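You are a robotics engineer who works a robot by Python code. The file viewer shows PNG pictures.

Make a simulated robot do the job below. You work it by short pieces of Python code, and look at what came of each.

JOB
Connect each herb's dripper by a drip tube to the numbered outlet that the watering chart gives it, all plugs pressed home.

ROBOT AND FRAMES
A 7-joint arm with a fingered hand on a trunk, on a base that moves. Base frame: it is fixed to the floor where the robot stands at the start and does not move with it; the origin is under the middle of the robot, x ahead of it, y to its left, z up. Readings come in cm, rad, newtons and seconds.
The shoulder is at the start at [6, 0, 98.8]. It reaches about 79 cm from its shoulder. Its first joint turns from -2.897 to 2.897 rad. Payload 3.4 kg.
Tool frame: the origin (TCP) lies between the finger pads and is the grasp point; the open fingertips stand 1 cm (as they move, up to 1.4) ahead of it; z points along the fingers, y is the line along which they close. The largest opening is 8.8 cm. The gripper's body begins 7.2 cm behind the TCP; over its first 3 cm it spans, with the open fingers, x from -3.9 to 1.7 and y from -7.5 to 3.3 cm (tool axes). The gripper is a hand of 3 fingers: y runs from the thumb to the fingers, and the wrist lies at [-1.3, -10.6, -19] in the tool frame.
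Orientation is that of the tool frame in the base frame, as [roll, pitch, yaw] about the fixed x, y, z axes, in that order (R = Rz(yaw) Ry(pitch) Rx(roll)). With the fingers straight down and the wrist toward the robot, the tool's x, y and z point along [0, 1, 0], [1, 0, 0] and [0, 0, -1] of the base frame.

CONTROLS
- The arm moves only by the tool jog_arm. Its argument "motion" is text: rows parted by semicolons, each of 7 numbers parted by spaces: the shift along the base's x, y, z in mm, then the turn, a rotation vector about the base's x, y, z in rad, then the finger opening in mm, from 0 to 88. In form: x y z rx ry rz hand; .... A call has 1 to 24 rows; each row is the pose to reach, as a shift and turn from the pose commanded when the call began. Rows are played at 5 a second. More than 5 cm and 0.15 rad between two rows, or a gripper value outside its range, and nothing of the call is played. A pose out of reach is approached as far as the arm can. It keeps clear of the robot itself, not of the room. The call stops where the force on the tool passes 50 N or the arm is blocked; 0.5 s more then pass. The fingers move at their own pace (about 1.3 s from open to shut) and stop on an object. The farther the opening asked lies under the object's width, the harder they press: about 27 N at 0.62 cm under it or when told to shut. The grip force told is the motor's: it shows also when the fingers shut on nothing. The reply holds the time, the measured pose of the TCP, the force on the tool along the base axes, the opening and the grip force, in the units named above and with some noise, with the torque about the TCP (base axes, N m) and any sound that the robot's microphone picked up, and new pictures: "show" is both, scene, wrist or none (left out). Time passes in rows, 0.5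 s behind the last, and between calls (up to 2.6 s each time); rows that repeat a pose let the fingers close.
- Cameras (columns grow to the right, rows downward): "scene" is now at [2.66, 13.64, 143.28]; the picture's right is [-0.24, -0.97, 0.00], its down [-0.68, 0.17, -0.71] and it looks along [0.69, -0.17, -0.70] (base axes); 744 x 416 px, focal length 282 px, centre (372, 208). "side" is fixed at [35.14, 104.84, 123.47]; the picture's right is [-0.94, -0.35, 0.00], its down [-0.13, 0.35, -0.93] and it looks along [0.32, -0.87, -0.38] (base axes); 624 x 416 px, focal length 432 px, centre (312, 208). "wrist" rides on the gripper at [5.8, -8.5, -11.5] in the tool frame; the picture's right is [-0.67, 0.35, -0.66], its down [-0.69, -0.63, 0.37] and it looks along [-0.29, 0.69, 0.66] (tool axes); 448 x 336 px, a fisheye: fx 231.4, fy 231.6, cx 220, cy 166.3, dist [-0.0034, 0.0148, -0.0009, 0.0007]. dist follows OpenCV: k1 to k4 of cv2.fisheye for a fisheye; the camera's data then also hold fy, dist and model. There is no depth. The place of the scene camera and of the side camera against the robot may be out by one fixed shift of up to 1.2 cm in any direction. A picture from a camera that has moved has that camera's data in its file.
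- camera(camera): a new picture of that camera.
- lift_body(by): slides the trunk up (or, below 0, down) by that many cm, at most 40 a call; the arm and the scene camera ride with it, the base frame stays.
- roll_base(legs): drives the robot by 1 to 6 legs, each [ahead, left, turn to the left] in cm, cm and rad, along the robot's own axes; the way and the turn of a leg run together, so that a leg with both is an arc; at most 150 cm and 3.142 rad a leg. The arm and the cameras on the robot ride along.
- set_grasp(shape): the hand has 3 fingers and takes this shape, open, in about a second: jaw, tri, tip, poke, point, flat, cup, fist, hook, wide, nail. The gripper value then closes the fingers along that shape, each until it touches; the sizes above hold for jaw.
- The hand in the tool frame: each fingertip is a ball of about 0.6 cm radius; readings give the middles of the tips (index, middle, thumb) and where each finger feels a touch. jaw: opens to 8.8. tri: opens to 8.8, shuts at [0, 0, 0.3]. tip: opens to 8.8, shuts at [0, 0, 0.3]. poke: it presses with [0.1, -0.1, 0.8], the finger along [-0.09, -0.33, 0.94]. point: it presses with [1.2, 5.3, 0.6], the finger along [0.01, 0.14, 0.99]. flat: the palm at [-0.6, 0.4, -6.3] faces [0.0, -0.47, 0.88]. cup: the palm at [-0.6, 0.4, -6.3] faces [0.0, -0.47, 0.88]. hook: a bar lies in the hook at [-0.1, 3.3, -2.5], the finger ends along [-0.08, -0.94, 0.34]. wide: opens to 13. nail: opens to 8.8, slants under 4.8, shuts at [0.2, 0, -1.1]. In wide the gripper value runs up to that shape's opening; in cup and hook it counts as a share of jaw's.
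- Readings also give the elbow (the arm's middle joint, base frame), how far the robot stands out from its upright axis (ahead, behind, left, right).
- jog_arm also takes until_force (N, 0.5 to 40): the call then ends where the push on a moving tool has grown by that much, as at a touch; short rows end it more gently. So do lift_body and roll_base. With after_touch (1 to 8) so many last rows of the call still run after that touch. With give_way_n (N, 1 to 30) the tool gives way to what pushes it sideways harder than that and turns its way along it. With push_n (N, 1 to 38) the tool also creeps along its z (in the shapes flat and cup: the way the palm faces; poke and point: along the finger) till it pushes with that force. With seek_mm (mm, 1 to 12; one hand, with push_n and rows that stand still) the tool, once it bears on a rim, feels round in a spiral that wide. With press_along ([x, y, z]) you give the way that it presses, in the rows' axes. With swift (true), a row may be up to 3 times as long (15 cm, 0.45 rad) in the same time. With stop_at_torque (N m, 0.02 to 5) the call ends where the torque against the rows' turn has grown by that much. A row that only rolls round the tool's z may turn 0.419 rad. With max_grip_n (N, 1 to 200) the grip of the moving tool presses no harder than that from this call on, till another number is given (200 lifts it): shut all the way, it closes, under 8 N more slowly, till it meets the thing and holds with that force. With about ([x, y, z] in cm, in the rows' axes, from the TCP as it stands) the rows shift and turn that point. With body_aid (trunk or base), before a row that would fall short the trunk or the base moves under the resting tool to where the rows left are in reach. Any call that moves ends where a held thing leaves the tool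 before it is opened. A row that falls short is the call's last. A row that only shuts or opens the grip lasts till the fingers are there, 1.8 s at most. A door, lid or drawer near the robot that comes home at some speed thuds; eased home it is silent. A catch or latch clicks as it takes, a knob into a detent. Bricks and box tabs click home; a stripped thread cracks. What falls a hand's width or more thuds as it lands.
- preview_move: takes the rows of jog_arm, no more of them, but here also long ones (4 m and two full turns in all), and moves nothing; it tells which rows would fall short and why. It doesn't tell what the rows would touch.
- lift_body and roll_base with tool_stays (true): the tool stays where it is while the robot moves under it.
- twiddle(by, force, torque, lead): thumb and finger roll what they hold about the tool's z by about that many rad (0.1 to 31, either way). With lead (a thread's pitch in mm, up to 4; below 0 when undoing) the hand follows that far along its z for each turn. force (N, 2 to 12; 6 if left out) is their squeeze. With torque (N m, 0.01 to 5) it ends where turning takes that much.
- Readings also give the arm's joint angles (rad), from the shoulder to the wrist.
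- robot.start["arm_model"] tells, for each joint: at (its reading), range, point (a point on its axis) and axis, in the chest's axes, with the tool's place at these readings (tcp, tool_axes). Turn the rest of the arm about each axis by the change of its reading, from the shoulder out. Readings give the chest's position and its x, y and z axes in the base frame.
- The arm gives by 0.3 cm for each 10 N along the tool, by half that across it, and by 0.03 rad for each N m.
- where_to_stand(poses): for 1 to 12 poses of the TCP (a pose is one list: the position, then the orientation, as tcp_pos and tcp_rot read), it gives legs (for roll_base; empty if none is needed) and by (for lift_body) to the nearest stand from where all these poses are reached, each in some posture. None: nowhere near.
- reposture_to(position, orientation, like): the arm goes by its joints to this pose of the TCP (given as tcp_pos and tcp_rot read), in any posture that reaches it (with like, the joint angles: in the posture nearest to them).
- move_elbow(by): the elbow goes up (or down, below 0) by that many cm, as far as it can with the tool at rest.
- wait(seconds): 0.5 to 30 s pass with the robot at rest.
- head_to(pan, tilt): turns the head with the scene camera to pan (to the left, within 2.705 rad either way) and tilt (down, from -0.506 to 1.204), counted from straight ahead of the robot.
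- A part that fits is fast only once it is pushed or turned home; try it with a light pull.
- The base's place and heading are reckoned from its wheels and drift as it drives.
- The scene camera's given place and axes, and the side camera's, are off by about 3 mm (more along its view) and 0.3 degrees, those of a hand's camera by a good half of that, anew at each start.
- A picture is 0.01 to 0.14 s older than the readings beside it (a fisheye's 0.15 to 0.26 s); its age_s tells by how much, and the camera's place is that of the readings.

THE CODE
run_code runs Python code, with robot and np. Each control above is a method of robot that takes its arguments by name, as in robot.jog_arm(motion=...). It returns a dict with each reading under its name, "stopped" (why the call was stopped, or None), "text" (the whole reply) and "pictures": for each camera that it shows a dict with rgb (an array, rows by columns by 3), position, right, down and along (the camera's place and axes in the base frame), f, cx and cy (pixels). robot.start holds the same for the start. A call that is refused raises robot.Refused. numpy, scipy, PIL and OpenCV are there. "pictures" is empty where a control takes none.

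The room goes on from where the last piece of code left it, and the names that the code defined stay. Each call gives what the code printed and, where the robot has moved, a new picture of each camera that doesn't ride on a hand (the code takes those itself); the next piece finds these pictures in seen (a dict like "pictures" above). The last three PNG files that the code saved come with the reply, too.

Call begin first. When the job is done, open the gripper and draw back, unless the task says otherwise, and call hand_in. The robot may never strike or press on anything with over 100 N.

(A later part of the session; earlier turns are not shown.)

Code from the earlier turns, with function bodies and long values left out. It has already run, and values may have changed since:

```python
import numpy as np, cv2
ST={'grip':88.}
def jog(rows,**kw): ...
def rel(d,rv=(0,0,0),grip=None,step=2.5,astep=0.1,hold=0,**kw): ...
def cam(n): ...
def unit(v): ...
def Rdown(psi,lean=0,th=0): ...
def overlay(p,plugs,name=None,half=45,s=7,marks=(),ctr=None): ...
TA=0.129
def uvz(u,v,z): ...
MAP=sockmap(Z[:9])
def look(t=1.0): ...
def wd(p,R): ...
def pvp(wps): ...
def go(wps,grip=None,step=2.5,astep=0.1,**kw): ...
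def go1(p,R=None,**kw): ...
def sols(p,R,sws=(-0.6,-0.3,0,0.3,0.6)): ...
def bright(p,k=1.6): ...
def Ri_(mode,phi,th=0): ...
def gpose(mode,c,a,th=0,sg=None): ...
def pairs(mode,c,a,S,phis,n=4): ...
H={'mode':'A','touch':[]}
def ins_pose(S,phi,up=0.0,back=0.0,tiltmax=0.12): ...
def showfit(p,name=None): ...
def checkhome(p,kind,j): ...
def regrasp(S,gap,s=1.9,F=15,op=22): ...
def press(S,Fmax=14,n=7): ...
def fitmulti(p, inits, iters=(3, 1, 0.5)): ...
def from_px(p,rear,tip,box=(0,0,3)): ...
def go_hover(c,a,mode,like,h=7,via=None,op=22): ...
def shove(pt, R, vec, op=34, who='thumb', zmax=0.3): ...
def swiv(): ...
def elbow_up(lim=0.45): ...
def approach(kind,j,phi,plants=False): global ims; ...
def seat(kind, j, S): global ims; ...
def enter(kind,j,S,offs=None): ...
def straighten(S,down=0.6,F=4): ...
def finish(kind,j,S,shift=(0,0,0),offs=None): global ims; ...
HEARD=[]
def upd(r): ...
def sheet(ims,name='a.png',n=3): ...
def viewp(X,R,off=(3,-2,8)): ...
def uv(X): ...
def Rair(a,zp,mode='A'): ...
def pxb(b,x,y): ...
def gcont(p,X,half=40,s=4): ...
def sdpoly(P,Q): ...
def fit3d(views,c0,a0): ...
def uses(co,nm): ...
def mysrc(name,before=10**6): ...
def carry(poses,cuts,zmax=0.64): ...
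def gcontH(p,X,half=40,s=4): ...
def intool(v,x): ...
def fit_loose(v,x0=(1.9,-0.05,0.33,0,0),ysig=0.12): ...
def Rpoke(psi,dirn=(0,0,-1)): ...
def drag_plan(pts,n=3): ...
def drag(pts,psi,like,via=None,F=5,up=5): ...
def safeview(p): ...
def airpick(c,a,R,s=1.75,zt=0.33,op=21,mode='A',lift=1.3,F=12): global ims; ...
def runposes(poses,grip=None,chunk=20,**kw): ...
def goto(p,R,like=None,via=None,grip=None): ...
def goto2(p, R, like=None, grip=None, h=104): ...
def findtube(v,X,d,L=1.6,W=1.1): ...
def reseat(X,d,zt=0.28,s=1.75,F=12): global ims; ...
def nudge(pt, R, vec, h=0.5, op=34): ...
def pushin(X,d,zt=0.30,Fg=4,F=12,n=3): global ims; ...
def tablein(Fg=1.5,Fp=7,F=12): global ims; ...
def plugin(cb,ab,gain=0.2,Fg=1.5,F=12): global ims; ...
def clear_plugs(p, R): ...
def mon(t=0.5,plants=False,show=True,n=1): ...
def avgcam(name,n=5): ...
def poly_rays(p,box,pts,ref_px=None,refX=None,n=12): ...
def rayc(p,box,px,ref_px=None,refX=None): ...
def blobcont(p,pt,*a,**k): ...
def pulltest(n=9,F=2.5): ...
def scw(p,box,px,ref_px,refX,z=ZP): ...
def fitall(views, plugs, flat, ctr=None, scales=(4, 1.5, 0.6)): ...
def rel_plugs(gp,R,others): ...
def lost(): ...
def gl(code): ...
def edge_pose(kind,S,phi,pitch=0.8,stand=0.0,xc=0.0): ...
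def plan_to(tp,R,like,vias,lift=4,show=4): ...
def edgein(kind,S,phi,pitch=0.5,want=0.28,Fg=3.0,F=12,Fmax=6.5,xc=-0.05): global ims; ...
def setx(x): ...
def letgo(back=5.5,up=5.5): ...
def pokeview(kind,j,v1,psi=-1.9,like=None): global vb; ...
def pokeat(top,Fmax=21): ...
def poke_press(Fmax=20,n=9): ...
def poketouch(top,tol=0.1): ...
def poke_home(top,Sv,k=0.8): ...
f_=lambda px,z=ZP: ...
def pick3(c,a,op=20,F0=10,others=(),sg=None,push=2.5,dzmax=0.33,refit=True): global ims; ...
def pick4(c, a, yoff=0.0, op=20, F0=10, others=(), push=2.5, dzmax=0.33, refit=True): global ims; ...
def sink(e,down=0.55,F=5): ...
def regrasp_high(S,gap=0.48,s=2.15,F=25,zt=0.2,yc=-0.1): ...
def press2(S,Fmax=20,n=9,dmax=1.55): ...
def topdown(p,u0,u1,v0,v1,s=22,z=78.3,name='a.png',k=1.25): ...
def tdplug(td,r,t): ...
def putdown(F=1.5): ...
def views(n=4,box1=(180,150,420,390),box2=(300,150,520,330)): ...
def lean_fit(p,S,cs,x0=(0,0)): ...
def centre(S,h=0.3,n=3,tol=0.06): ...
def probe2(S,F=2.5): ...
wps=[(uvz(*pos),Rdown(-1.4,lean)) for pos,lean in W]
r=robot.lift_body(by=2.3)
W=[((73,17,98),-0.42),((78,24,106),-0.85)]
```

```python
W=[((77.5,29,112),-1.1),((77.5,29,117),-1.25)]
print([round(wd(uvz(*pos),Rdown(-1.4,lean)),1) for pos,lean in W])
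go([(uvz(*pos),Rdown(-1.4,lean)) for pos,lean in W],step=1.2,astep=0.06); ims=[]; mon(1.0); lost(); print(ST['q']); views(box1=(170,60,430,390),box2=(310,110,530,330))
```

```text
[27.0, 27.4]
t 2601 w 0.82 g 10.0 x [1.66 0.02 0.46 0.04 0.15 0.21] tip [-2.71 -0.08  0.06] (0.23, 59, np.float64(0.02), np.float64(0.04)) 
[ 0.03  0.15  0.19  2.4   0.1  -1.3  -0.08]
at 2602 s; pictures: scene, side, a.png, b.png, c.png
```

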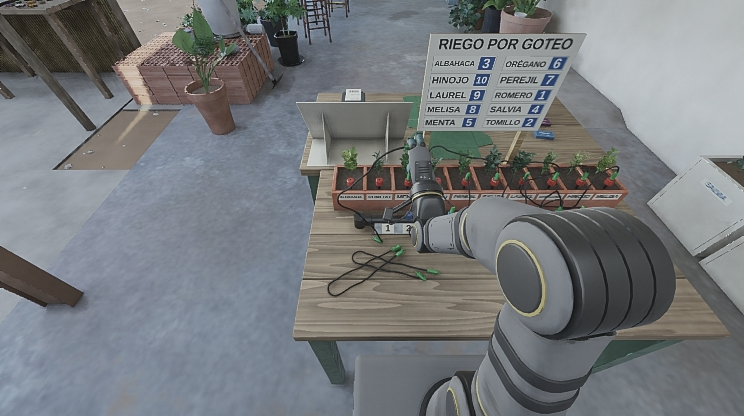

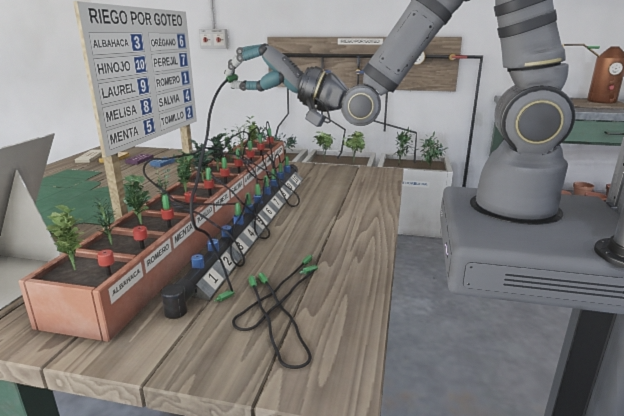

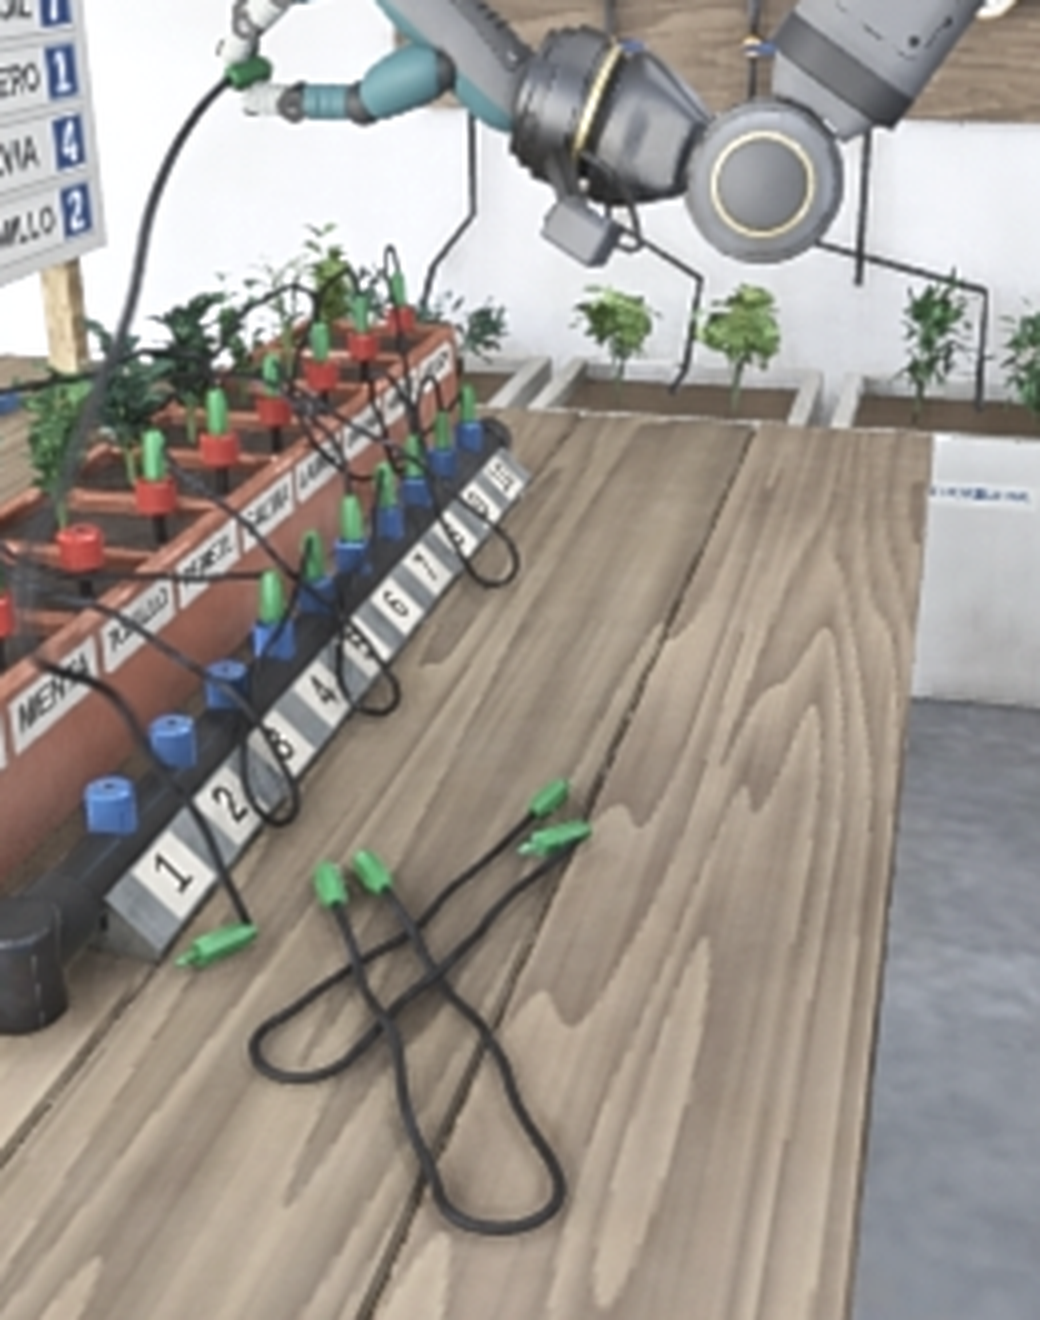

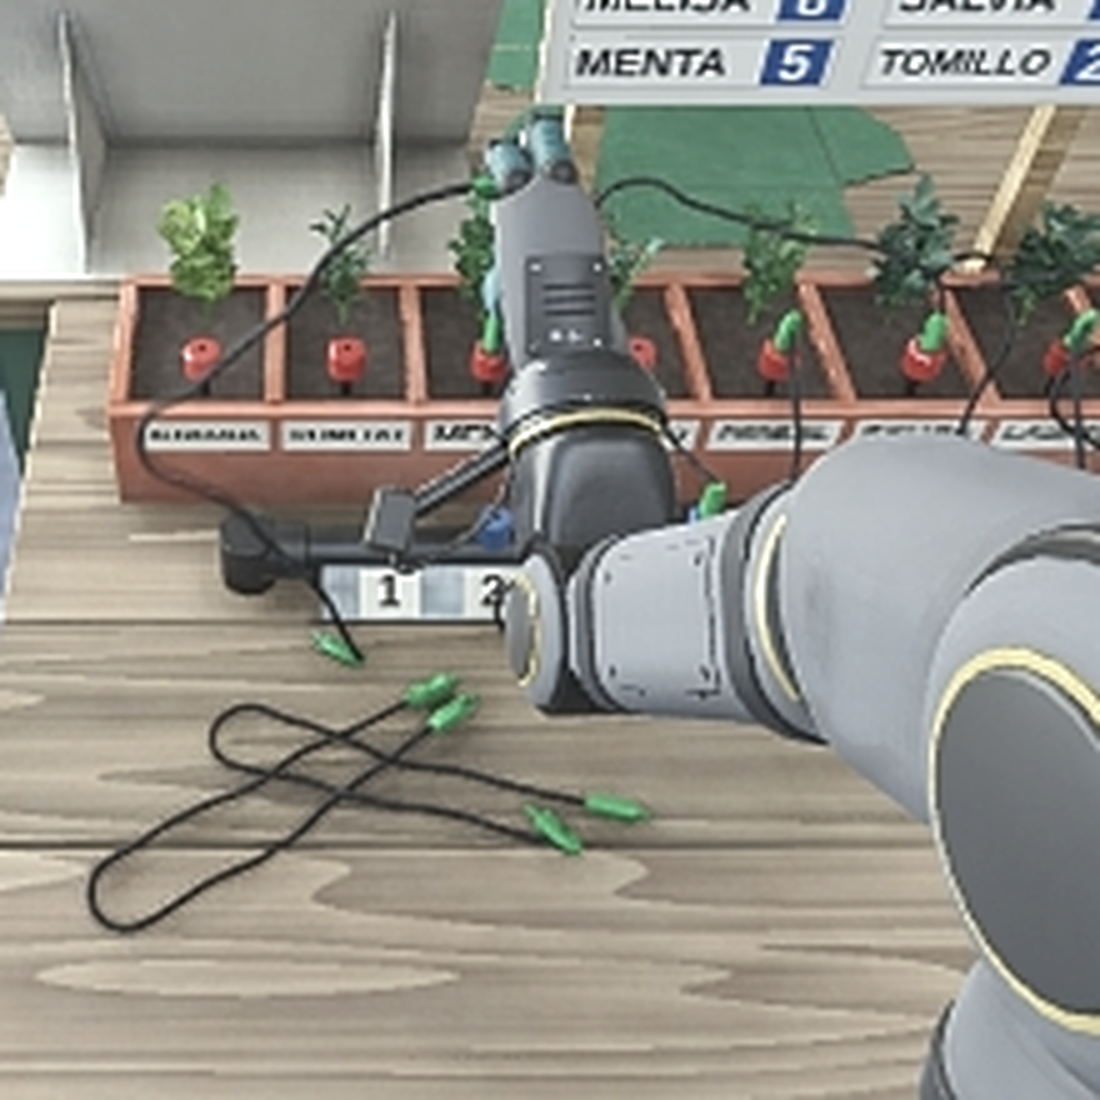

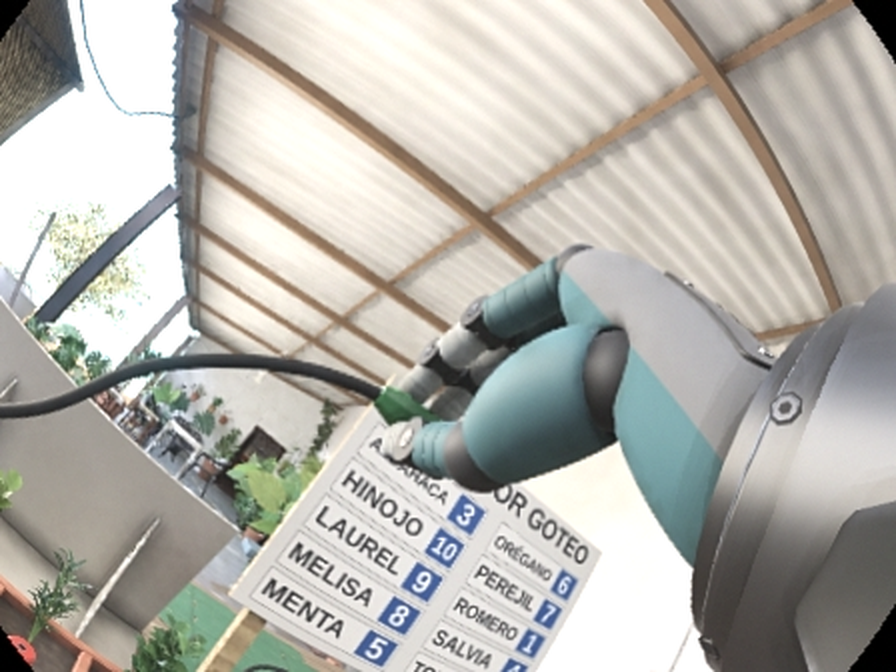

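```python
W=[((78,29,126),-1.3),((78,20,126.5),-1.3),((74,8,126.5),-1.3),((72,1,126),-1.3)]
wps=[(uvz(*pos),Rdown(-1.4,lean)) for pos,lean in W]
print([round(wd(*w),1) for w in wps],pvp(wps))
go(wps[:1],step=1.2,astep=0.06); ims=[]; mon(1.0); lost(); ps=cam('side'); ims.append(np.asarray(bright(ps,1.3)['rgb'])[40:340,150:400])
go(wps[1:],step=1.2,astep=0.06); mon(2.0); lost(); print(ST['q']); views(box1=(170,30,430,330),box2=(350,90,570,310))
```

```text
[29.6, 29.8, 30.6, 33.5] every row is in reach
t 2607 w 0.82 g 9.8 x [1.63 0.02 0.52 0.03 0.26 0.21] tip [-2.62 -0.05 -0.15] (0.17, 57, np.float64(0.03), np.float64(0.04)) 
t 2616 w 0.83 g 9.8 x [1.75 0.01 0.65 0.   0.59 0.31] tip [-2.44 -0.   -0.79] (0.15, 54, np.float64(0.03), np.float64(0.02)) 
[ 0.49  0.08 -0.34  2.14 -0.81 -1.32  0.7 ]
at 2616 s; pictures: scene, side, a.png, b.png, c.png
```

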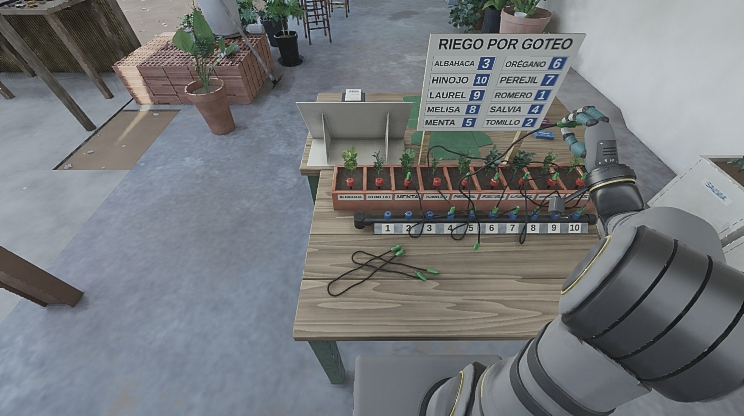

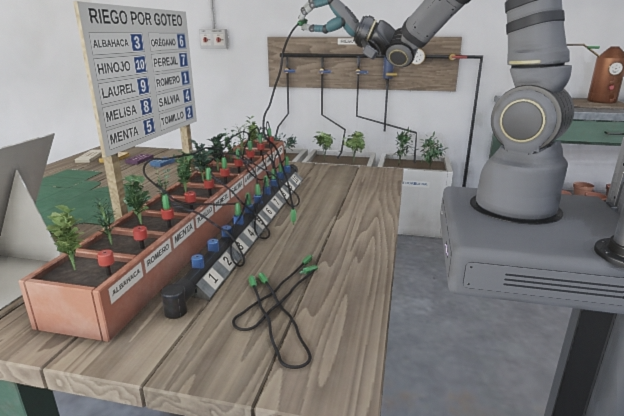

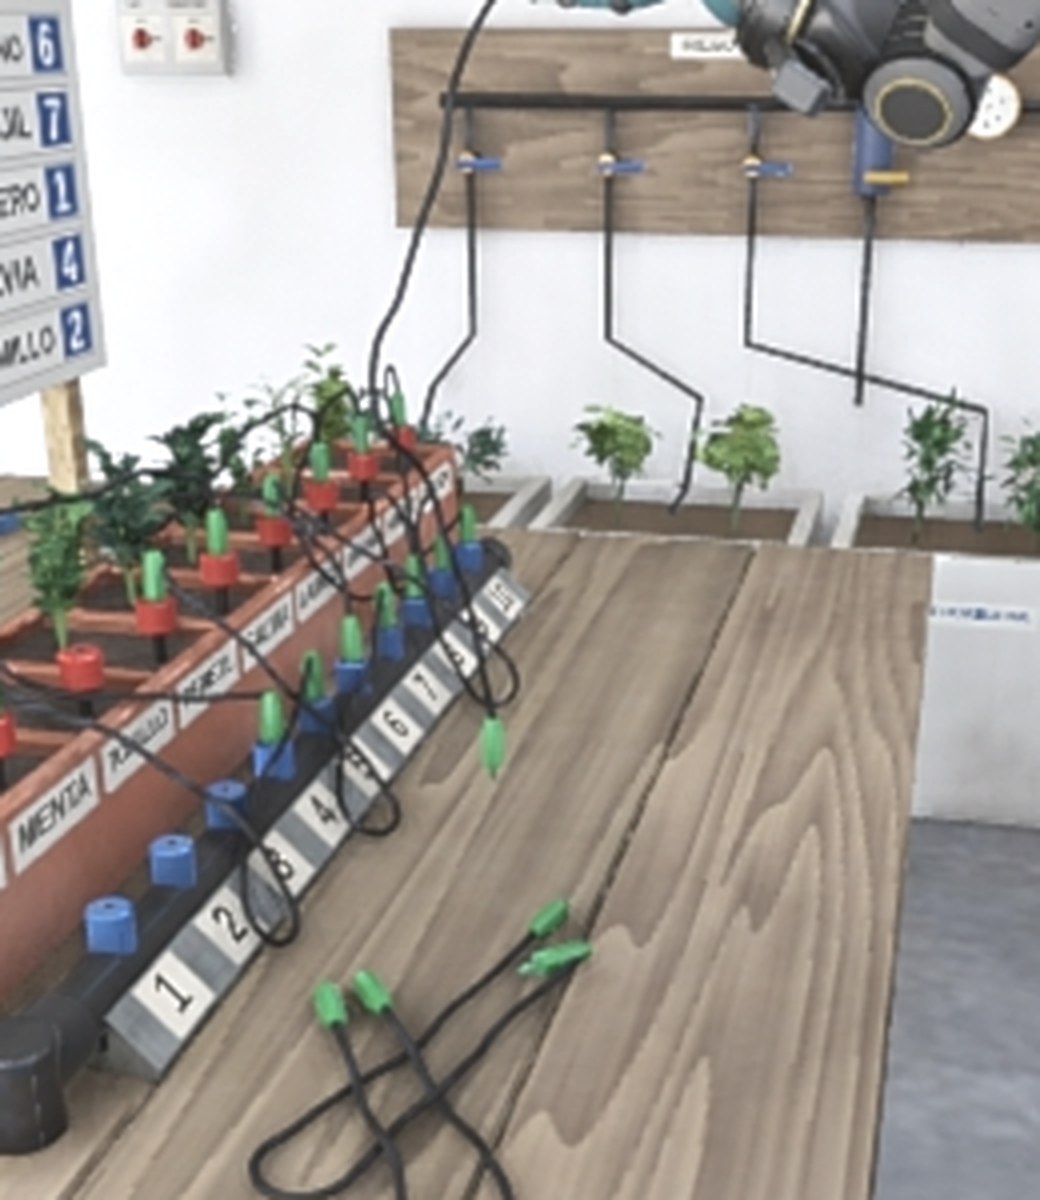

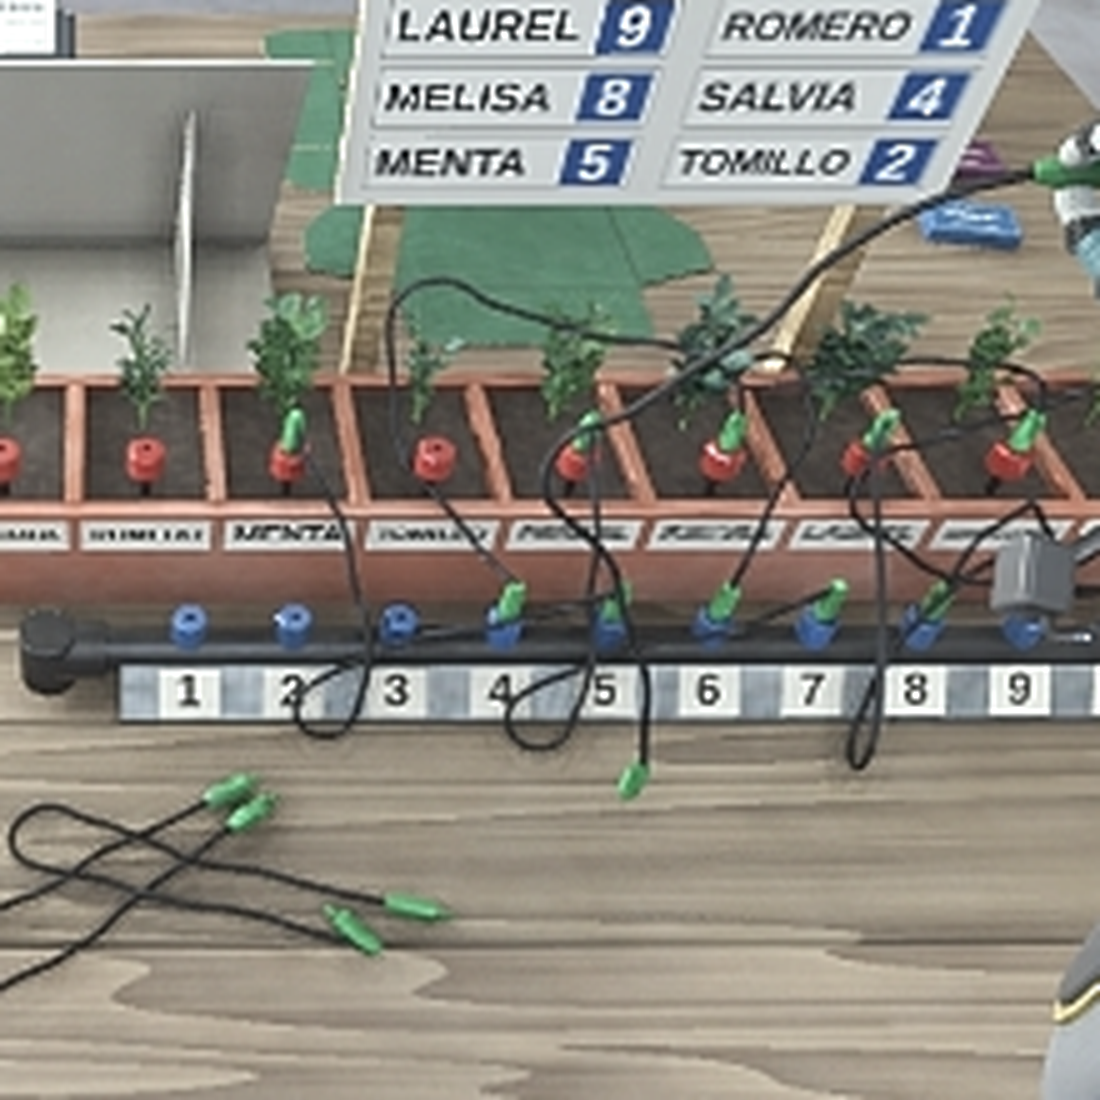

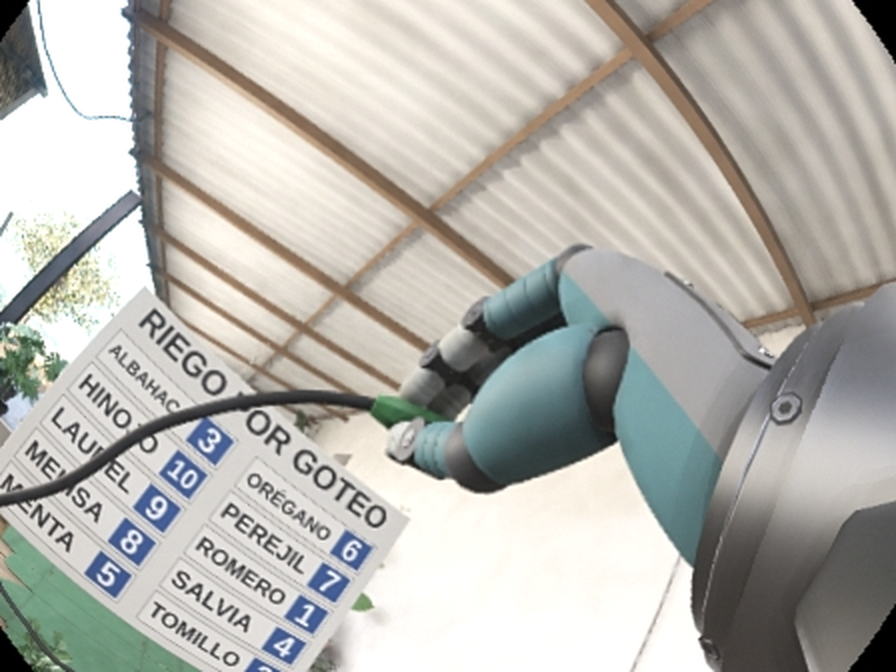

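```python
W=[((69,-1,118),-1.4),((66,-10,102),-1.3),((65,-13,93),-1.0)]
wps=[(uvz(*pos),Rdown(-1.4,lean)) for pos,lean in W]
print([round(wd(*w),1) for w in wps],[ (w[0]+w[1]@np.array([-1.3,-10.6,-19]))[2].round(1) for w in wps])
go(wps,step=2.5,astep=0.08); ims=[]; mon(0.5); print(ST['q'],ST['r']['width'],ST['r'].get('touch')); views(box1=(200,90,430,330),box2=(380,150,600,330))
```

```text
[32.1, 40.7, 43.7] [np.float64(110.8), np.float64(96.9), np.float64(94.3)]
t 2621 w 0.69 g 10.0 x [1.31 0.01 0.68 0.   0.62 0.01] tip [-2.03  0.01 -0.58] (5.45, 99, np.float64(0.03), np.float64(-0.02)) 
[ 1.    1.08 -0.24  1.65 -1.08 -1.66  0.47] 0.69 [[0.28, 0.54, 0.5], [-0.93, 0.73, 0.23], [-0.06, -0.59, 0.24]]
at 2621 s; pictures: scene, side, a.png, b.png, c.png
```

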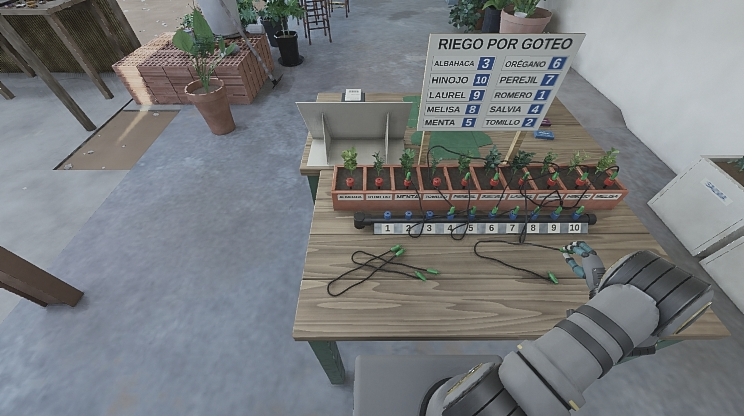

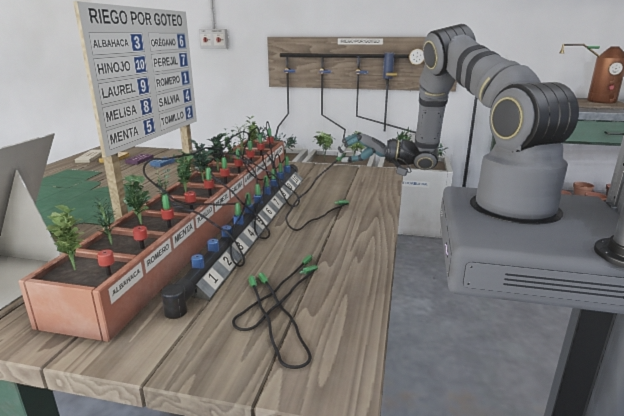

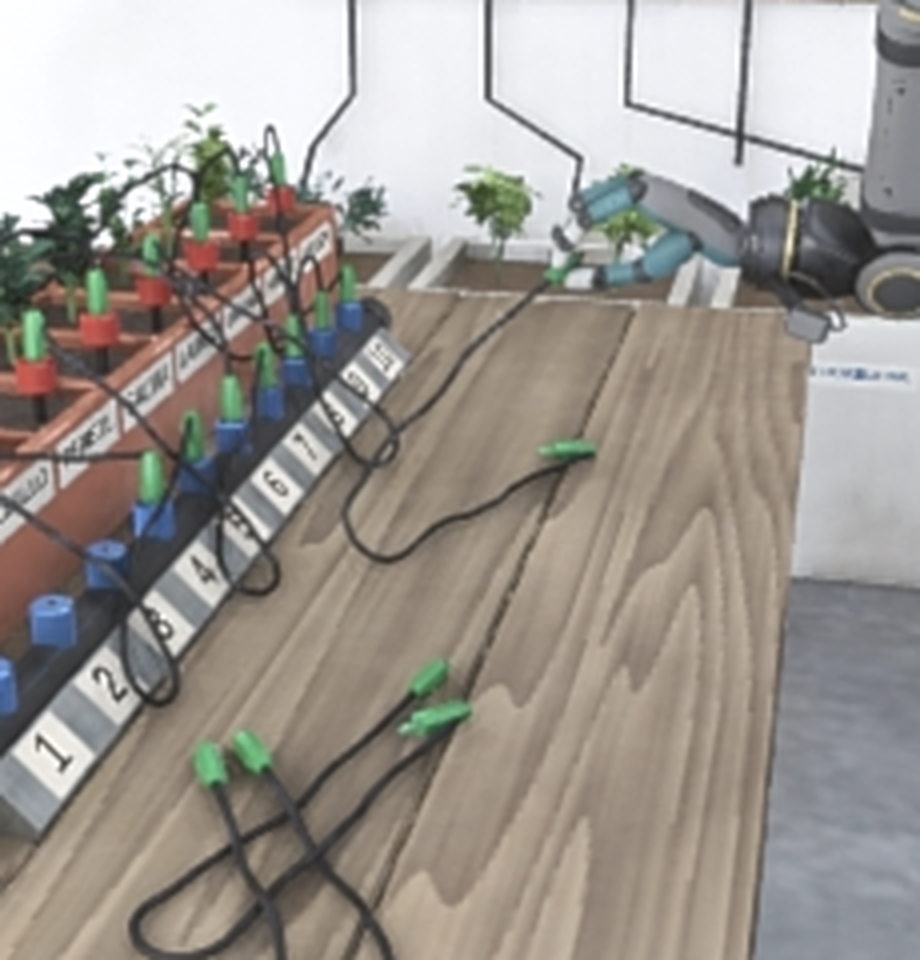

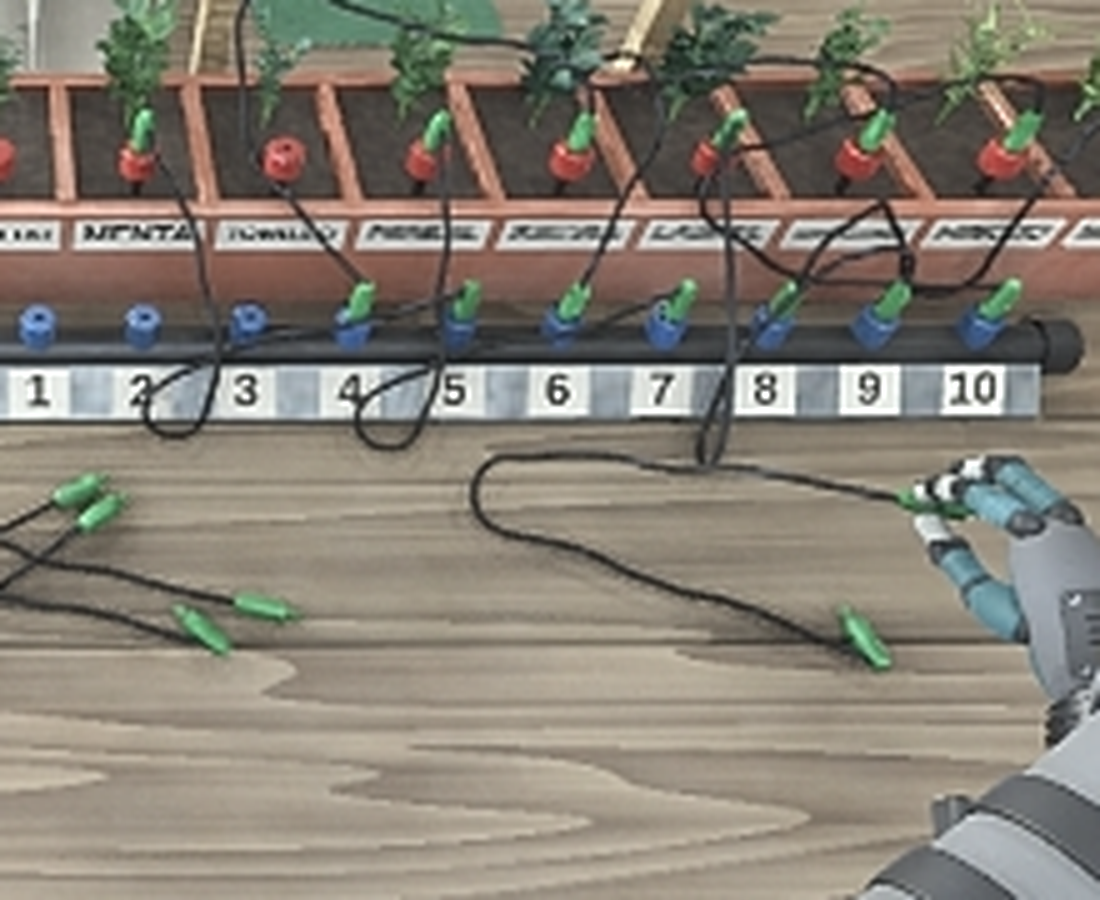

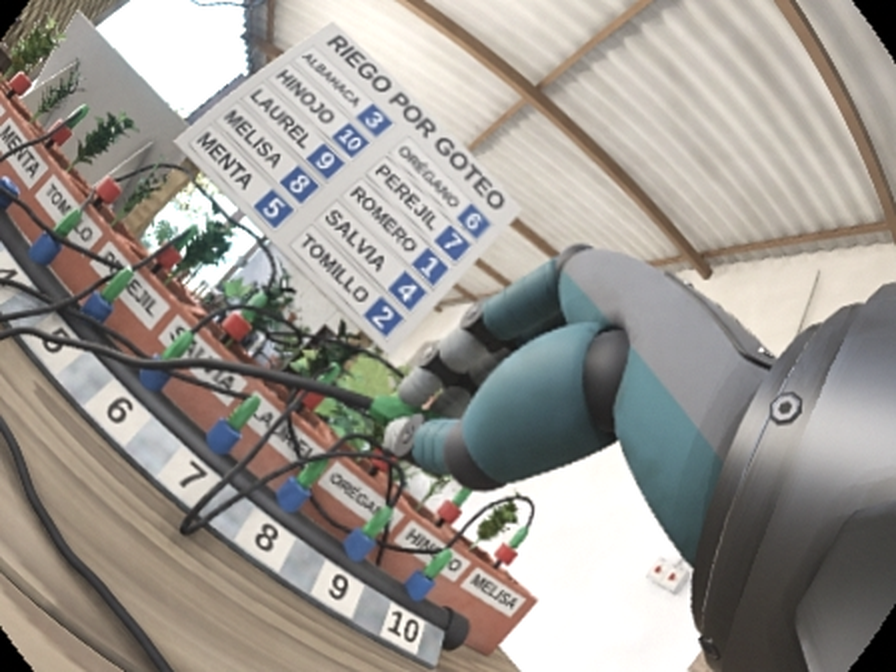

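```python
W=[((69,-13,87),-0.55,0.0),((72,-14,81.5),-0.2,-0.25)]
wps=[(uvz(*pos),Rdown(-1.55,lean,th)) for pos,lean,th in W]
print([round(wd(*w),1) for w in wps],[uv(w[1]@unit(np.array([-1,0,-0.6]))) for w in wps],pvp(wps))
go(wps,step=1.6,astep=0.07); look(0.5); print(ST['r']['width'],ST['r'].get('touch'),ST['q'])
h=ST['p'][2]-79.3; r=jog([[0,0,-(h-0.4)*5,0,0,0,0],[0,0,-(h-0.4)*10,0,0,0,0]]+[[0,0,-(h-0.4)*10-0.9*(i+1),0,0,0,0] for i in range(10)],until_force=1.5); look(0.5); print(ST['p'][2],ST['r']['mean force'],ST['r']['width'])
jog([[0,0,0.5,0,0,0,22]]*4); rel([0,0,5],step=1.0); go1(uvz(71,-19,88),Rdown(-1.5,0.0),grip=22); v1=look(); td=topdown(v1,58,84,-28,10,30); print(ST['q'],HEARD[-1])
```

```text
[42.7, 51.1] [array([-0.36, -0.83,  0.44]), array([-0.2 , -0.94,  0.28])] every row is in reach
0.76 [[0.28, 0.46, 0.36], [-0.79, 0.74, 0.19], [-0.21, -0.5, 0.39]] [ 0.72  1.24 -0.38  1.19 -1.48 -0.96  1.35]
79.34765041669684 [-0.58, 0.22, 0.35] 0.79
[ 0.61  1.16 -0.61  1.07 -1.77 -0.94  1.57] (2462.9, 'snap')
at 2634 s; pictures: scene, side, a.png
```

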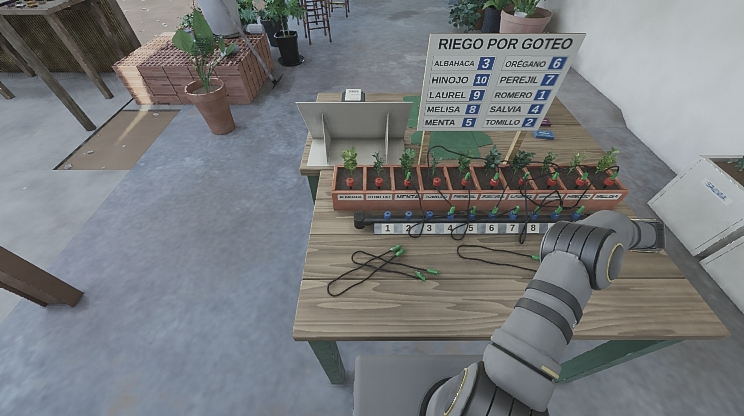

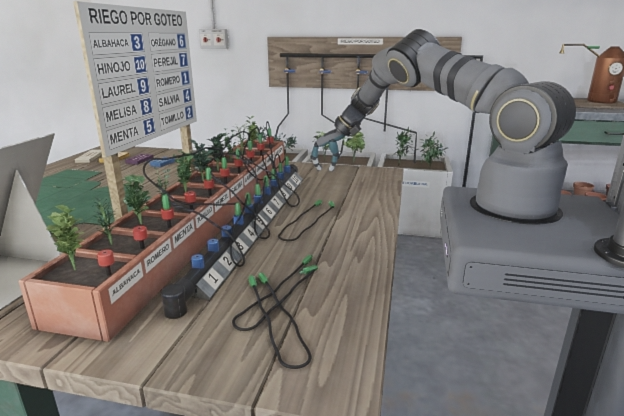

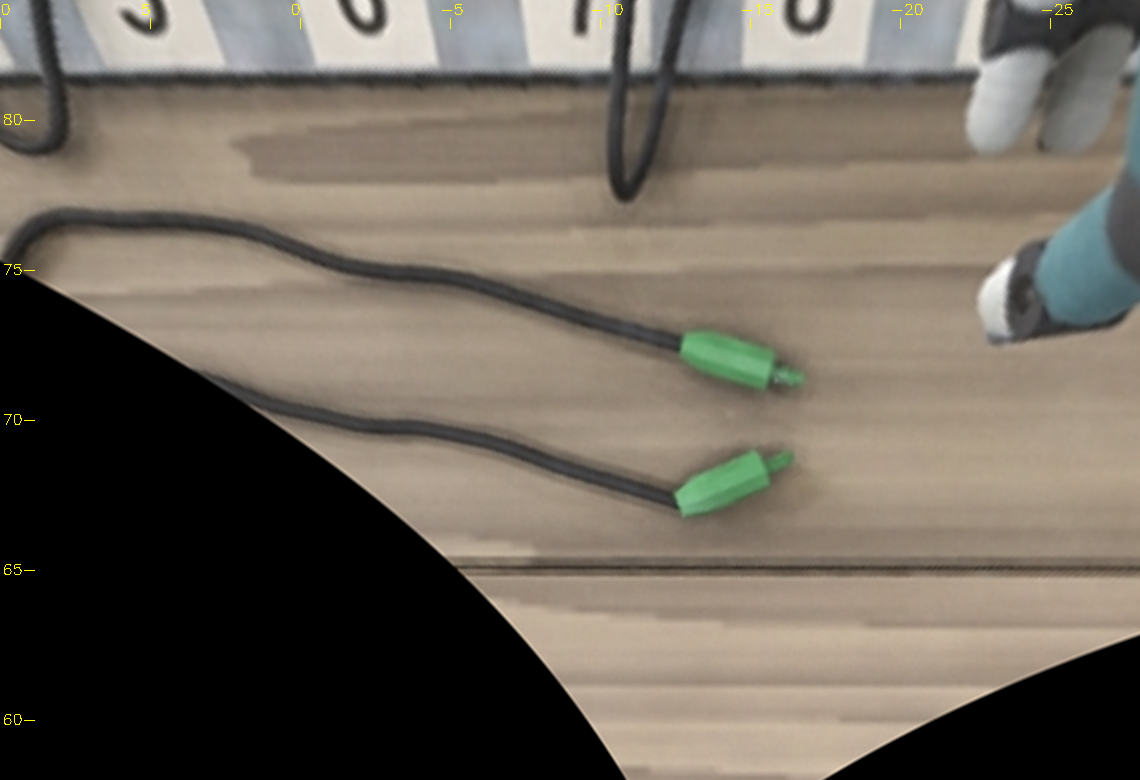

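```python
cL,aL=tdplug(td,(682,345),(805,380)); cR,aR=tdplug(td,(678,503),(795,456))
o=pairs('A',cL,aL,MAP['r'][3],(-0.15,0.0),n=5); print(swiv())
gp,R=gpose('A',cL,aL); go1(gp+aL*1.5+[0,0,4.5],R,grip=22); v=look(); print(ST['q'],swiv())
(cL,aL),(cR,aR)=fitmulti(v,[(cL,aL),(cR,aR)],iters=(5,3,1,0.5))
sheet([overlay(bright(v,1.3),[(cL,aL),(cR,aR)],half=90,s=4)],n=1)
```

```text
A 2.85 phi -0.15 g [ 0.82  1.12  0.    1.32  1.2   0.34 -1.63] 0 i [-0.14  1.39  0.    1.03  1.06 -1.16  0.95]
A 2.85 phi 0.0 g [ 0.57  1.17 -0.37  1.32 -1.57 -0.53  1.42] -0.35 i [-0.08  1.31  0.    1.19  0.83 -1.11  1.11]
A 2.86 phi -0.15 g [ 0.57  1.17 -0.37  1.32 -1.57 -0.53  1.42] -0.35 i [-0.14  1.39  0.    1.03  1.06 -1.16  0.95]
A 2.91 phi 0.0 g [ 0.82  1.12  0.    1.32 -1.94 -0.34  1.51] 0 i [-0.08  1.31  0.    1.19  0.83 -1.11  1.11]
A 2.92 phi -0.15 g [ 0.82  1.12  0.    1.32 -1.94 -0.34  1.51] 0 i [-0.14  1.39  0.    1.03  1.06 -1.16  0.95]
wd grasp 49.4 47.7 ins [53.5, 51.6]
-0.5512427586051207
[ 0.48  1.12 -0.55  1.32 -1.6  -0.66  1.56] -0.49654008331070665
multi [([73.04, -6.57], -1.74), ([69.81, -6.67], -1.03)] 0.16
at 2636 s; pictures: scene, side, a.png
```

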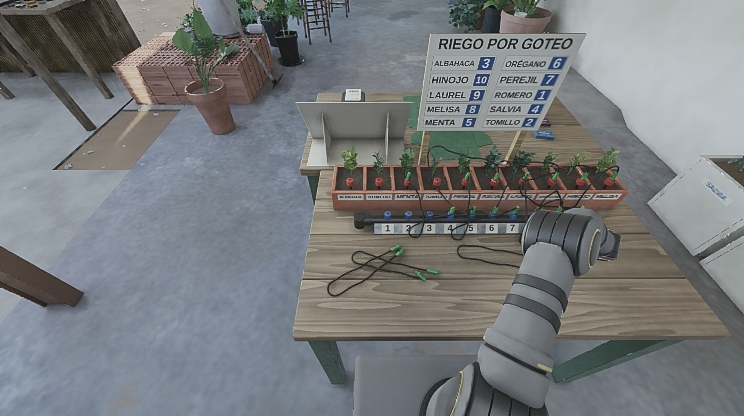

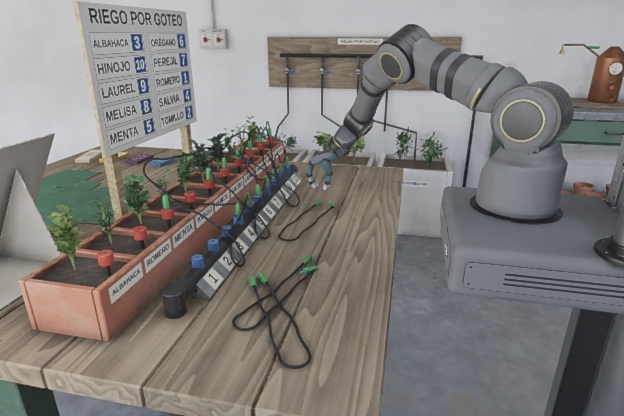

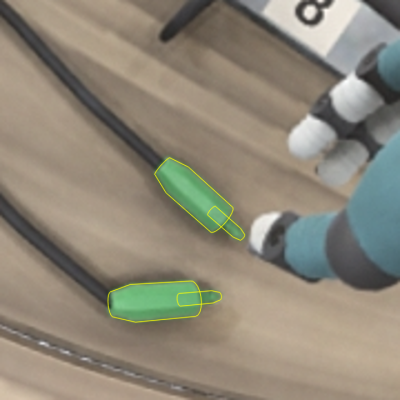

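```python
c,a=pick4(cL,aL,yoff=0.0,op=20,F0=10,others=[(cR,aR)]); sheet(ims+[showfit(ST['w'])],n=2); print(H['x'],ST['q'])
S=MAP['r'][3]; phi=-0.1; tp,R=ins_pose(S,phi,4,3); print(clear_plugs(S+[0,0,1.6],Ri_('A',TA+phi)))
poses=plan_to(tp,R,[1.0,-1.15,1.0],[uvz(74,-9,92),uvz(80,3,100),uvz(87,12,101)],lift=4,show=3)
```

```text
multi [([73.21, -6.71], -1.74), ([69.92, -6.81], -1.04)] 0.15
down dz 0.16 tool [-1.7   0.08  0.46] [-0.43, 0.4, 1.02] [None, None, [0.31, -1.93, 1.06]] [[0.82, 1.65, 1.0], None, None]
shut 0.54 10.3 [[0.44, 0.49, 0.24], [-0.9, 0.52, 0.23], [-0.03, -0.81, 0.48]] None
t 2646 w 0.54 g 10.0 x [ 1.69 -0.1   0.46  0.03  0.06  0.19] tip [-2.77 -0.18  0.3 ] (0.24, 53, np.float64(-0.1), np.float64(0.03)) 
t 2648 w 0.52 g 9.9 x [ 1.7  -0.12  0.47  0.02  0.06  0.25] tip [-2.78 -0.17  0.31] (0.23, 55, np.float64(-0.11), np.float64(0.01)) 
[ 1.7  -0.12  0.47  0.02  0.06  0.25] [ 0.48  1.16 -0.49  1.34 -1.49 -0.59  1.45]
(np.float64(1.68), ('b', 3, 3.0))
0 [73.47 -5.06 82.13] plug [-0.2  -0.98  0.06] low 81.1 [ 0.46  1.1  -0.51  1.39 -1.49 -0.59  1.45]
3 [73.77 -3.53 86.37] plug [-0.31 -0.95 -0.07] low 85.4 [ 0.43  0.97 -0.52  1.56 -1.32 -0.64  1.43]
6 [74.23 -1.27 89.75] plug [-0.42 -0.86 -0.28] low 88.6 [ 0.41  0.85 -0.5   1.73 -1.05 -0.7   1.39]
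9 [75.1   1.82 93.  ] plug [-0.46 -0.76 -0.45] low 91.5 [ 0.35  0.75 -0.49  1.88 -0.8  -0.77  1.35]
12 [76.78  6.57 96.  ] plug [-0.43 -0.68 -0.59] low 94.3 [ 0.25  0.67 -0.47  2.   -0.57 -0.82  1.31]
15 [78.45 11.31 99.  ] plug [-0.37 -0.6  -0.71] low 97.2 [ 0.14  0.61 -0.43  2.08 -0.34 -0.88  1.28]
18 [ 80.68  15.69 100.29] plug [-0.31 -0.5  -0.81] low 98.5 [ 0.08  0.63 -0.33  2.08 -0.09 -0.94  1.24]
21 [ 83.18  19.89 100.71] plug [-0.24 -0.4  -0.88] low 97.9 [ 0.02  0.69 -0.23  2.01  0.17 -1.01  1.2 ]
24 [ 85.49  23.3  100.47] plug [-0.19 -0.28 -0.94] low 95.9 [-0.03  0.8  -0.13  1.88  0.44 -1.07  1.16]
27 [87.42 25.14 98.86] plug [-0.14 -0.15 -0.98] low 93.2 [-0.08  0.94 -0.06  1.7   0.7  -1.14  1.11]
30 [89.35 26.97 97.26] plug [-0.06  0.   -1.  ] low 90.8 [-0.13  1.12  0.    1.42  0.96 -1.21  1.07]
30 [89.35 26.97 97.26] plug [-0.06  0.   -1.  ] low 90.8 [-0.13  1.12  0.    1.42  0.96 -1.21  1.07]
clear 4.1
every row is in reach 31
at 2647 s; pictures: scene, side, a.png
```

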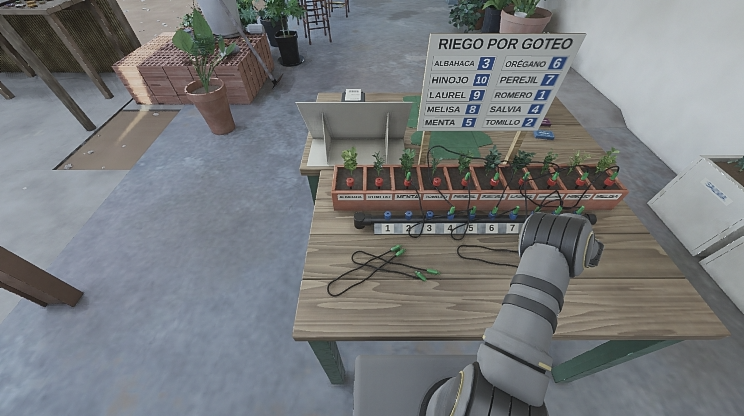

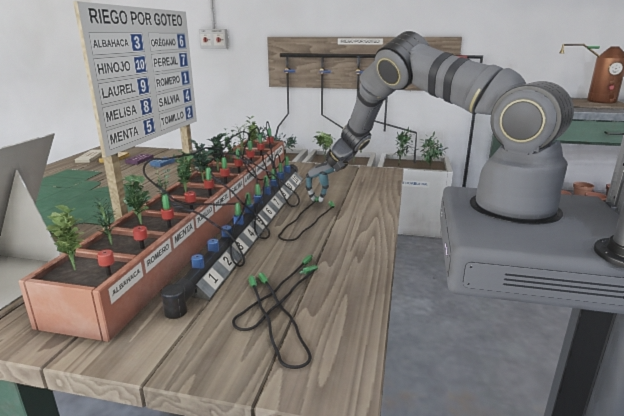

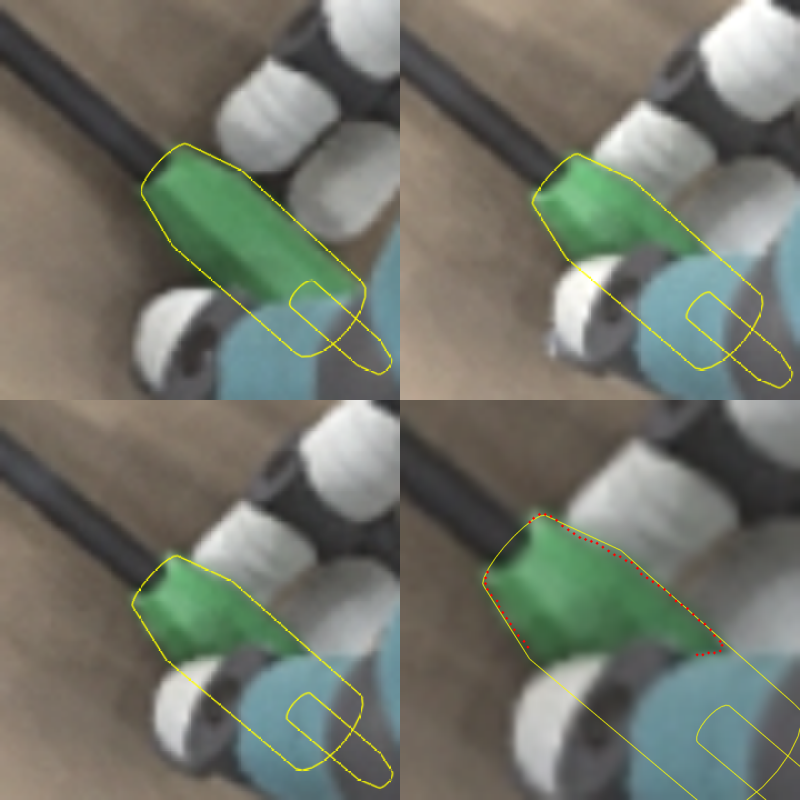

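```python
ims=[]; carry(poses[:19],[8]); print(H['x']); views(box1=(150,60,400,310),box2=(380,110,600,300))
```

```text
t 2650 w 0.52 g 10.3 x [ 1.77 -0.11  0.51  0.02  0.09  0.3 ] tip [-2.83 -0.15  0.24] (0.16, 54, np.float64(-0.1), np.float64(0.01)) 
t 2653 w 0.47 g 10.3 x [ 1.68 -0.12  0.51 -0.    0.16  0.04] tip [-2.72 -0.1   0.07] (0.45, 82, np.float64(-0.11), np.float64(-0.03)) 
[ 1.68 -0.12  0.51 -0.    0.16  0.04]
at 2654 s; pictures: scene, side, a.png, b.png, c.png
```

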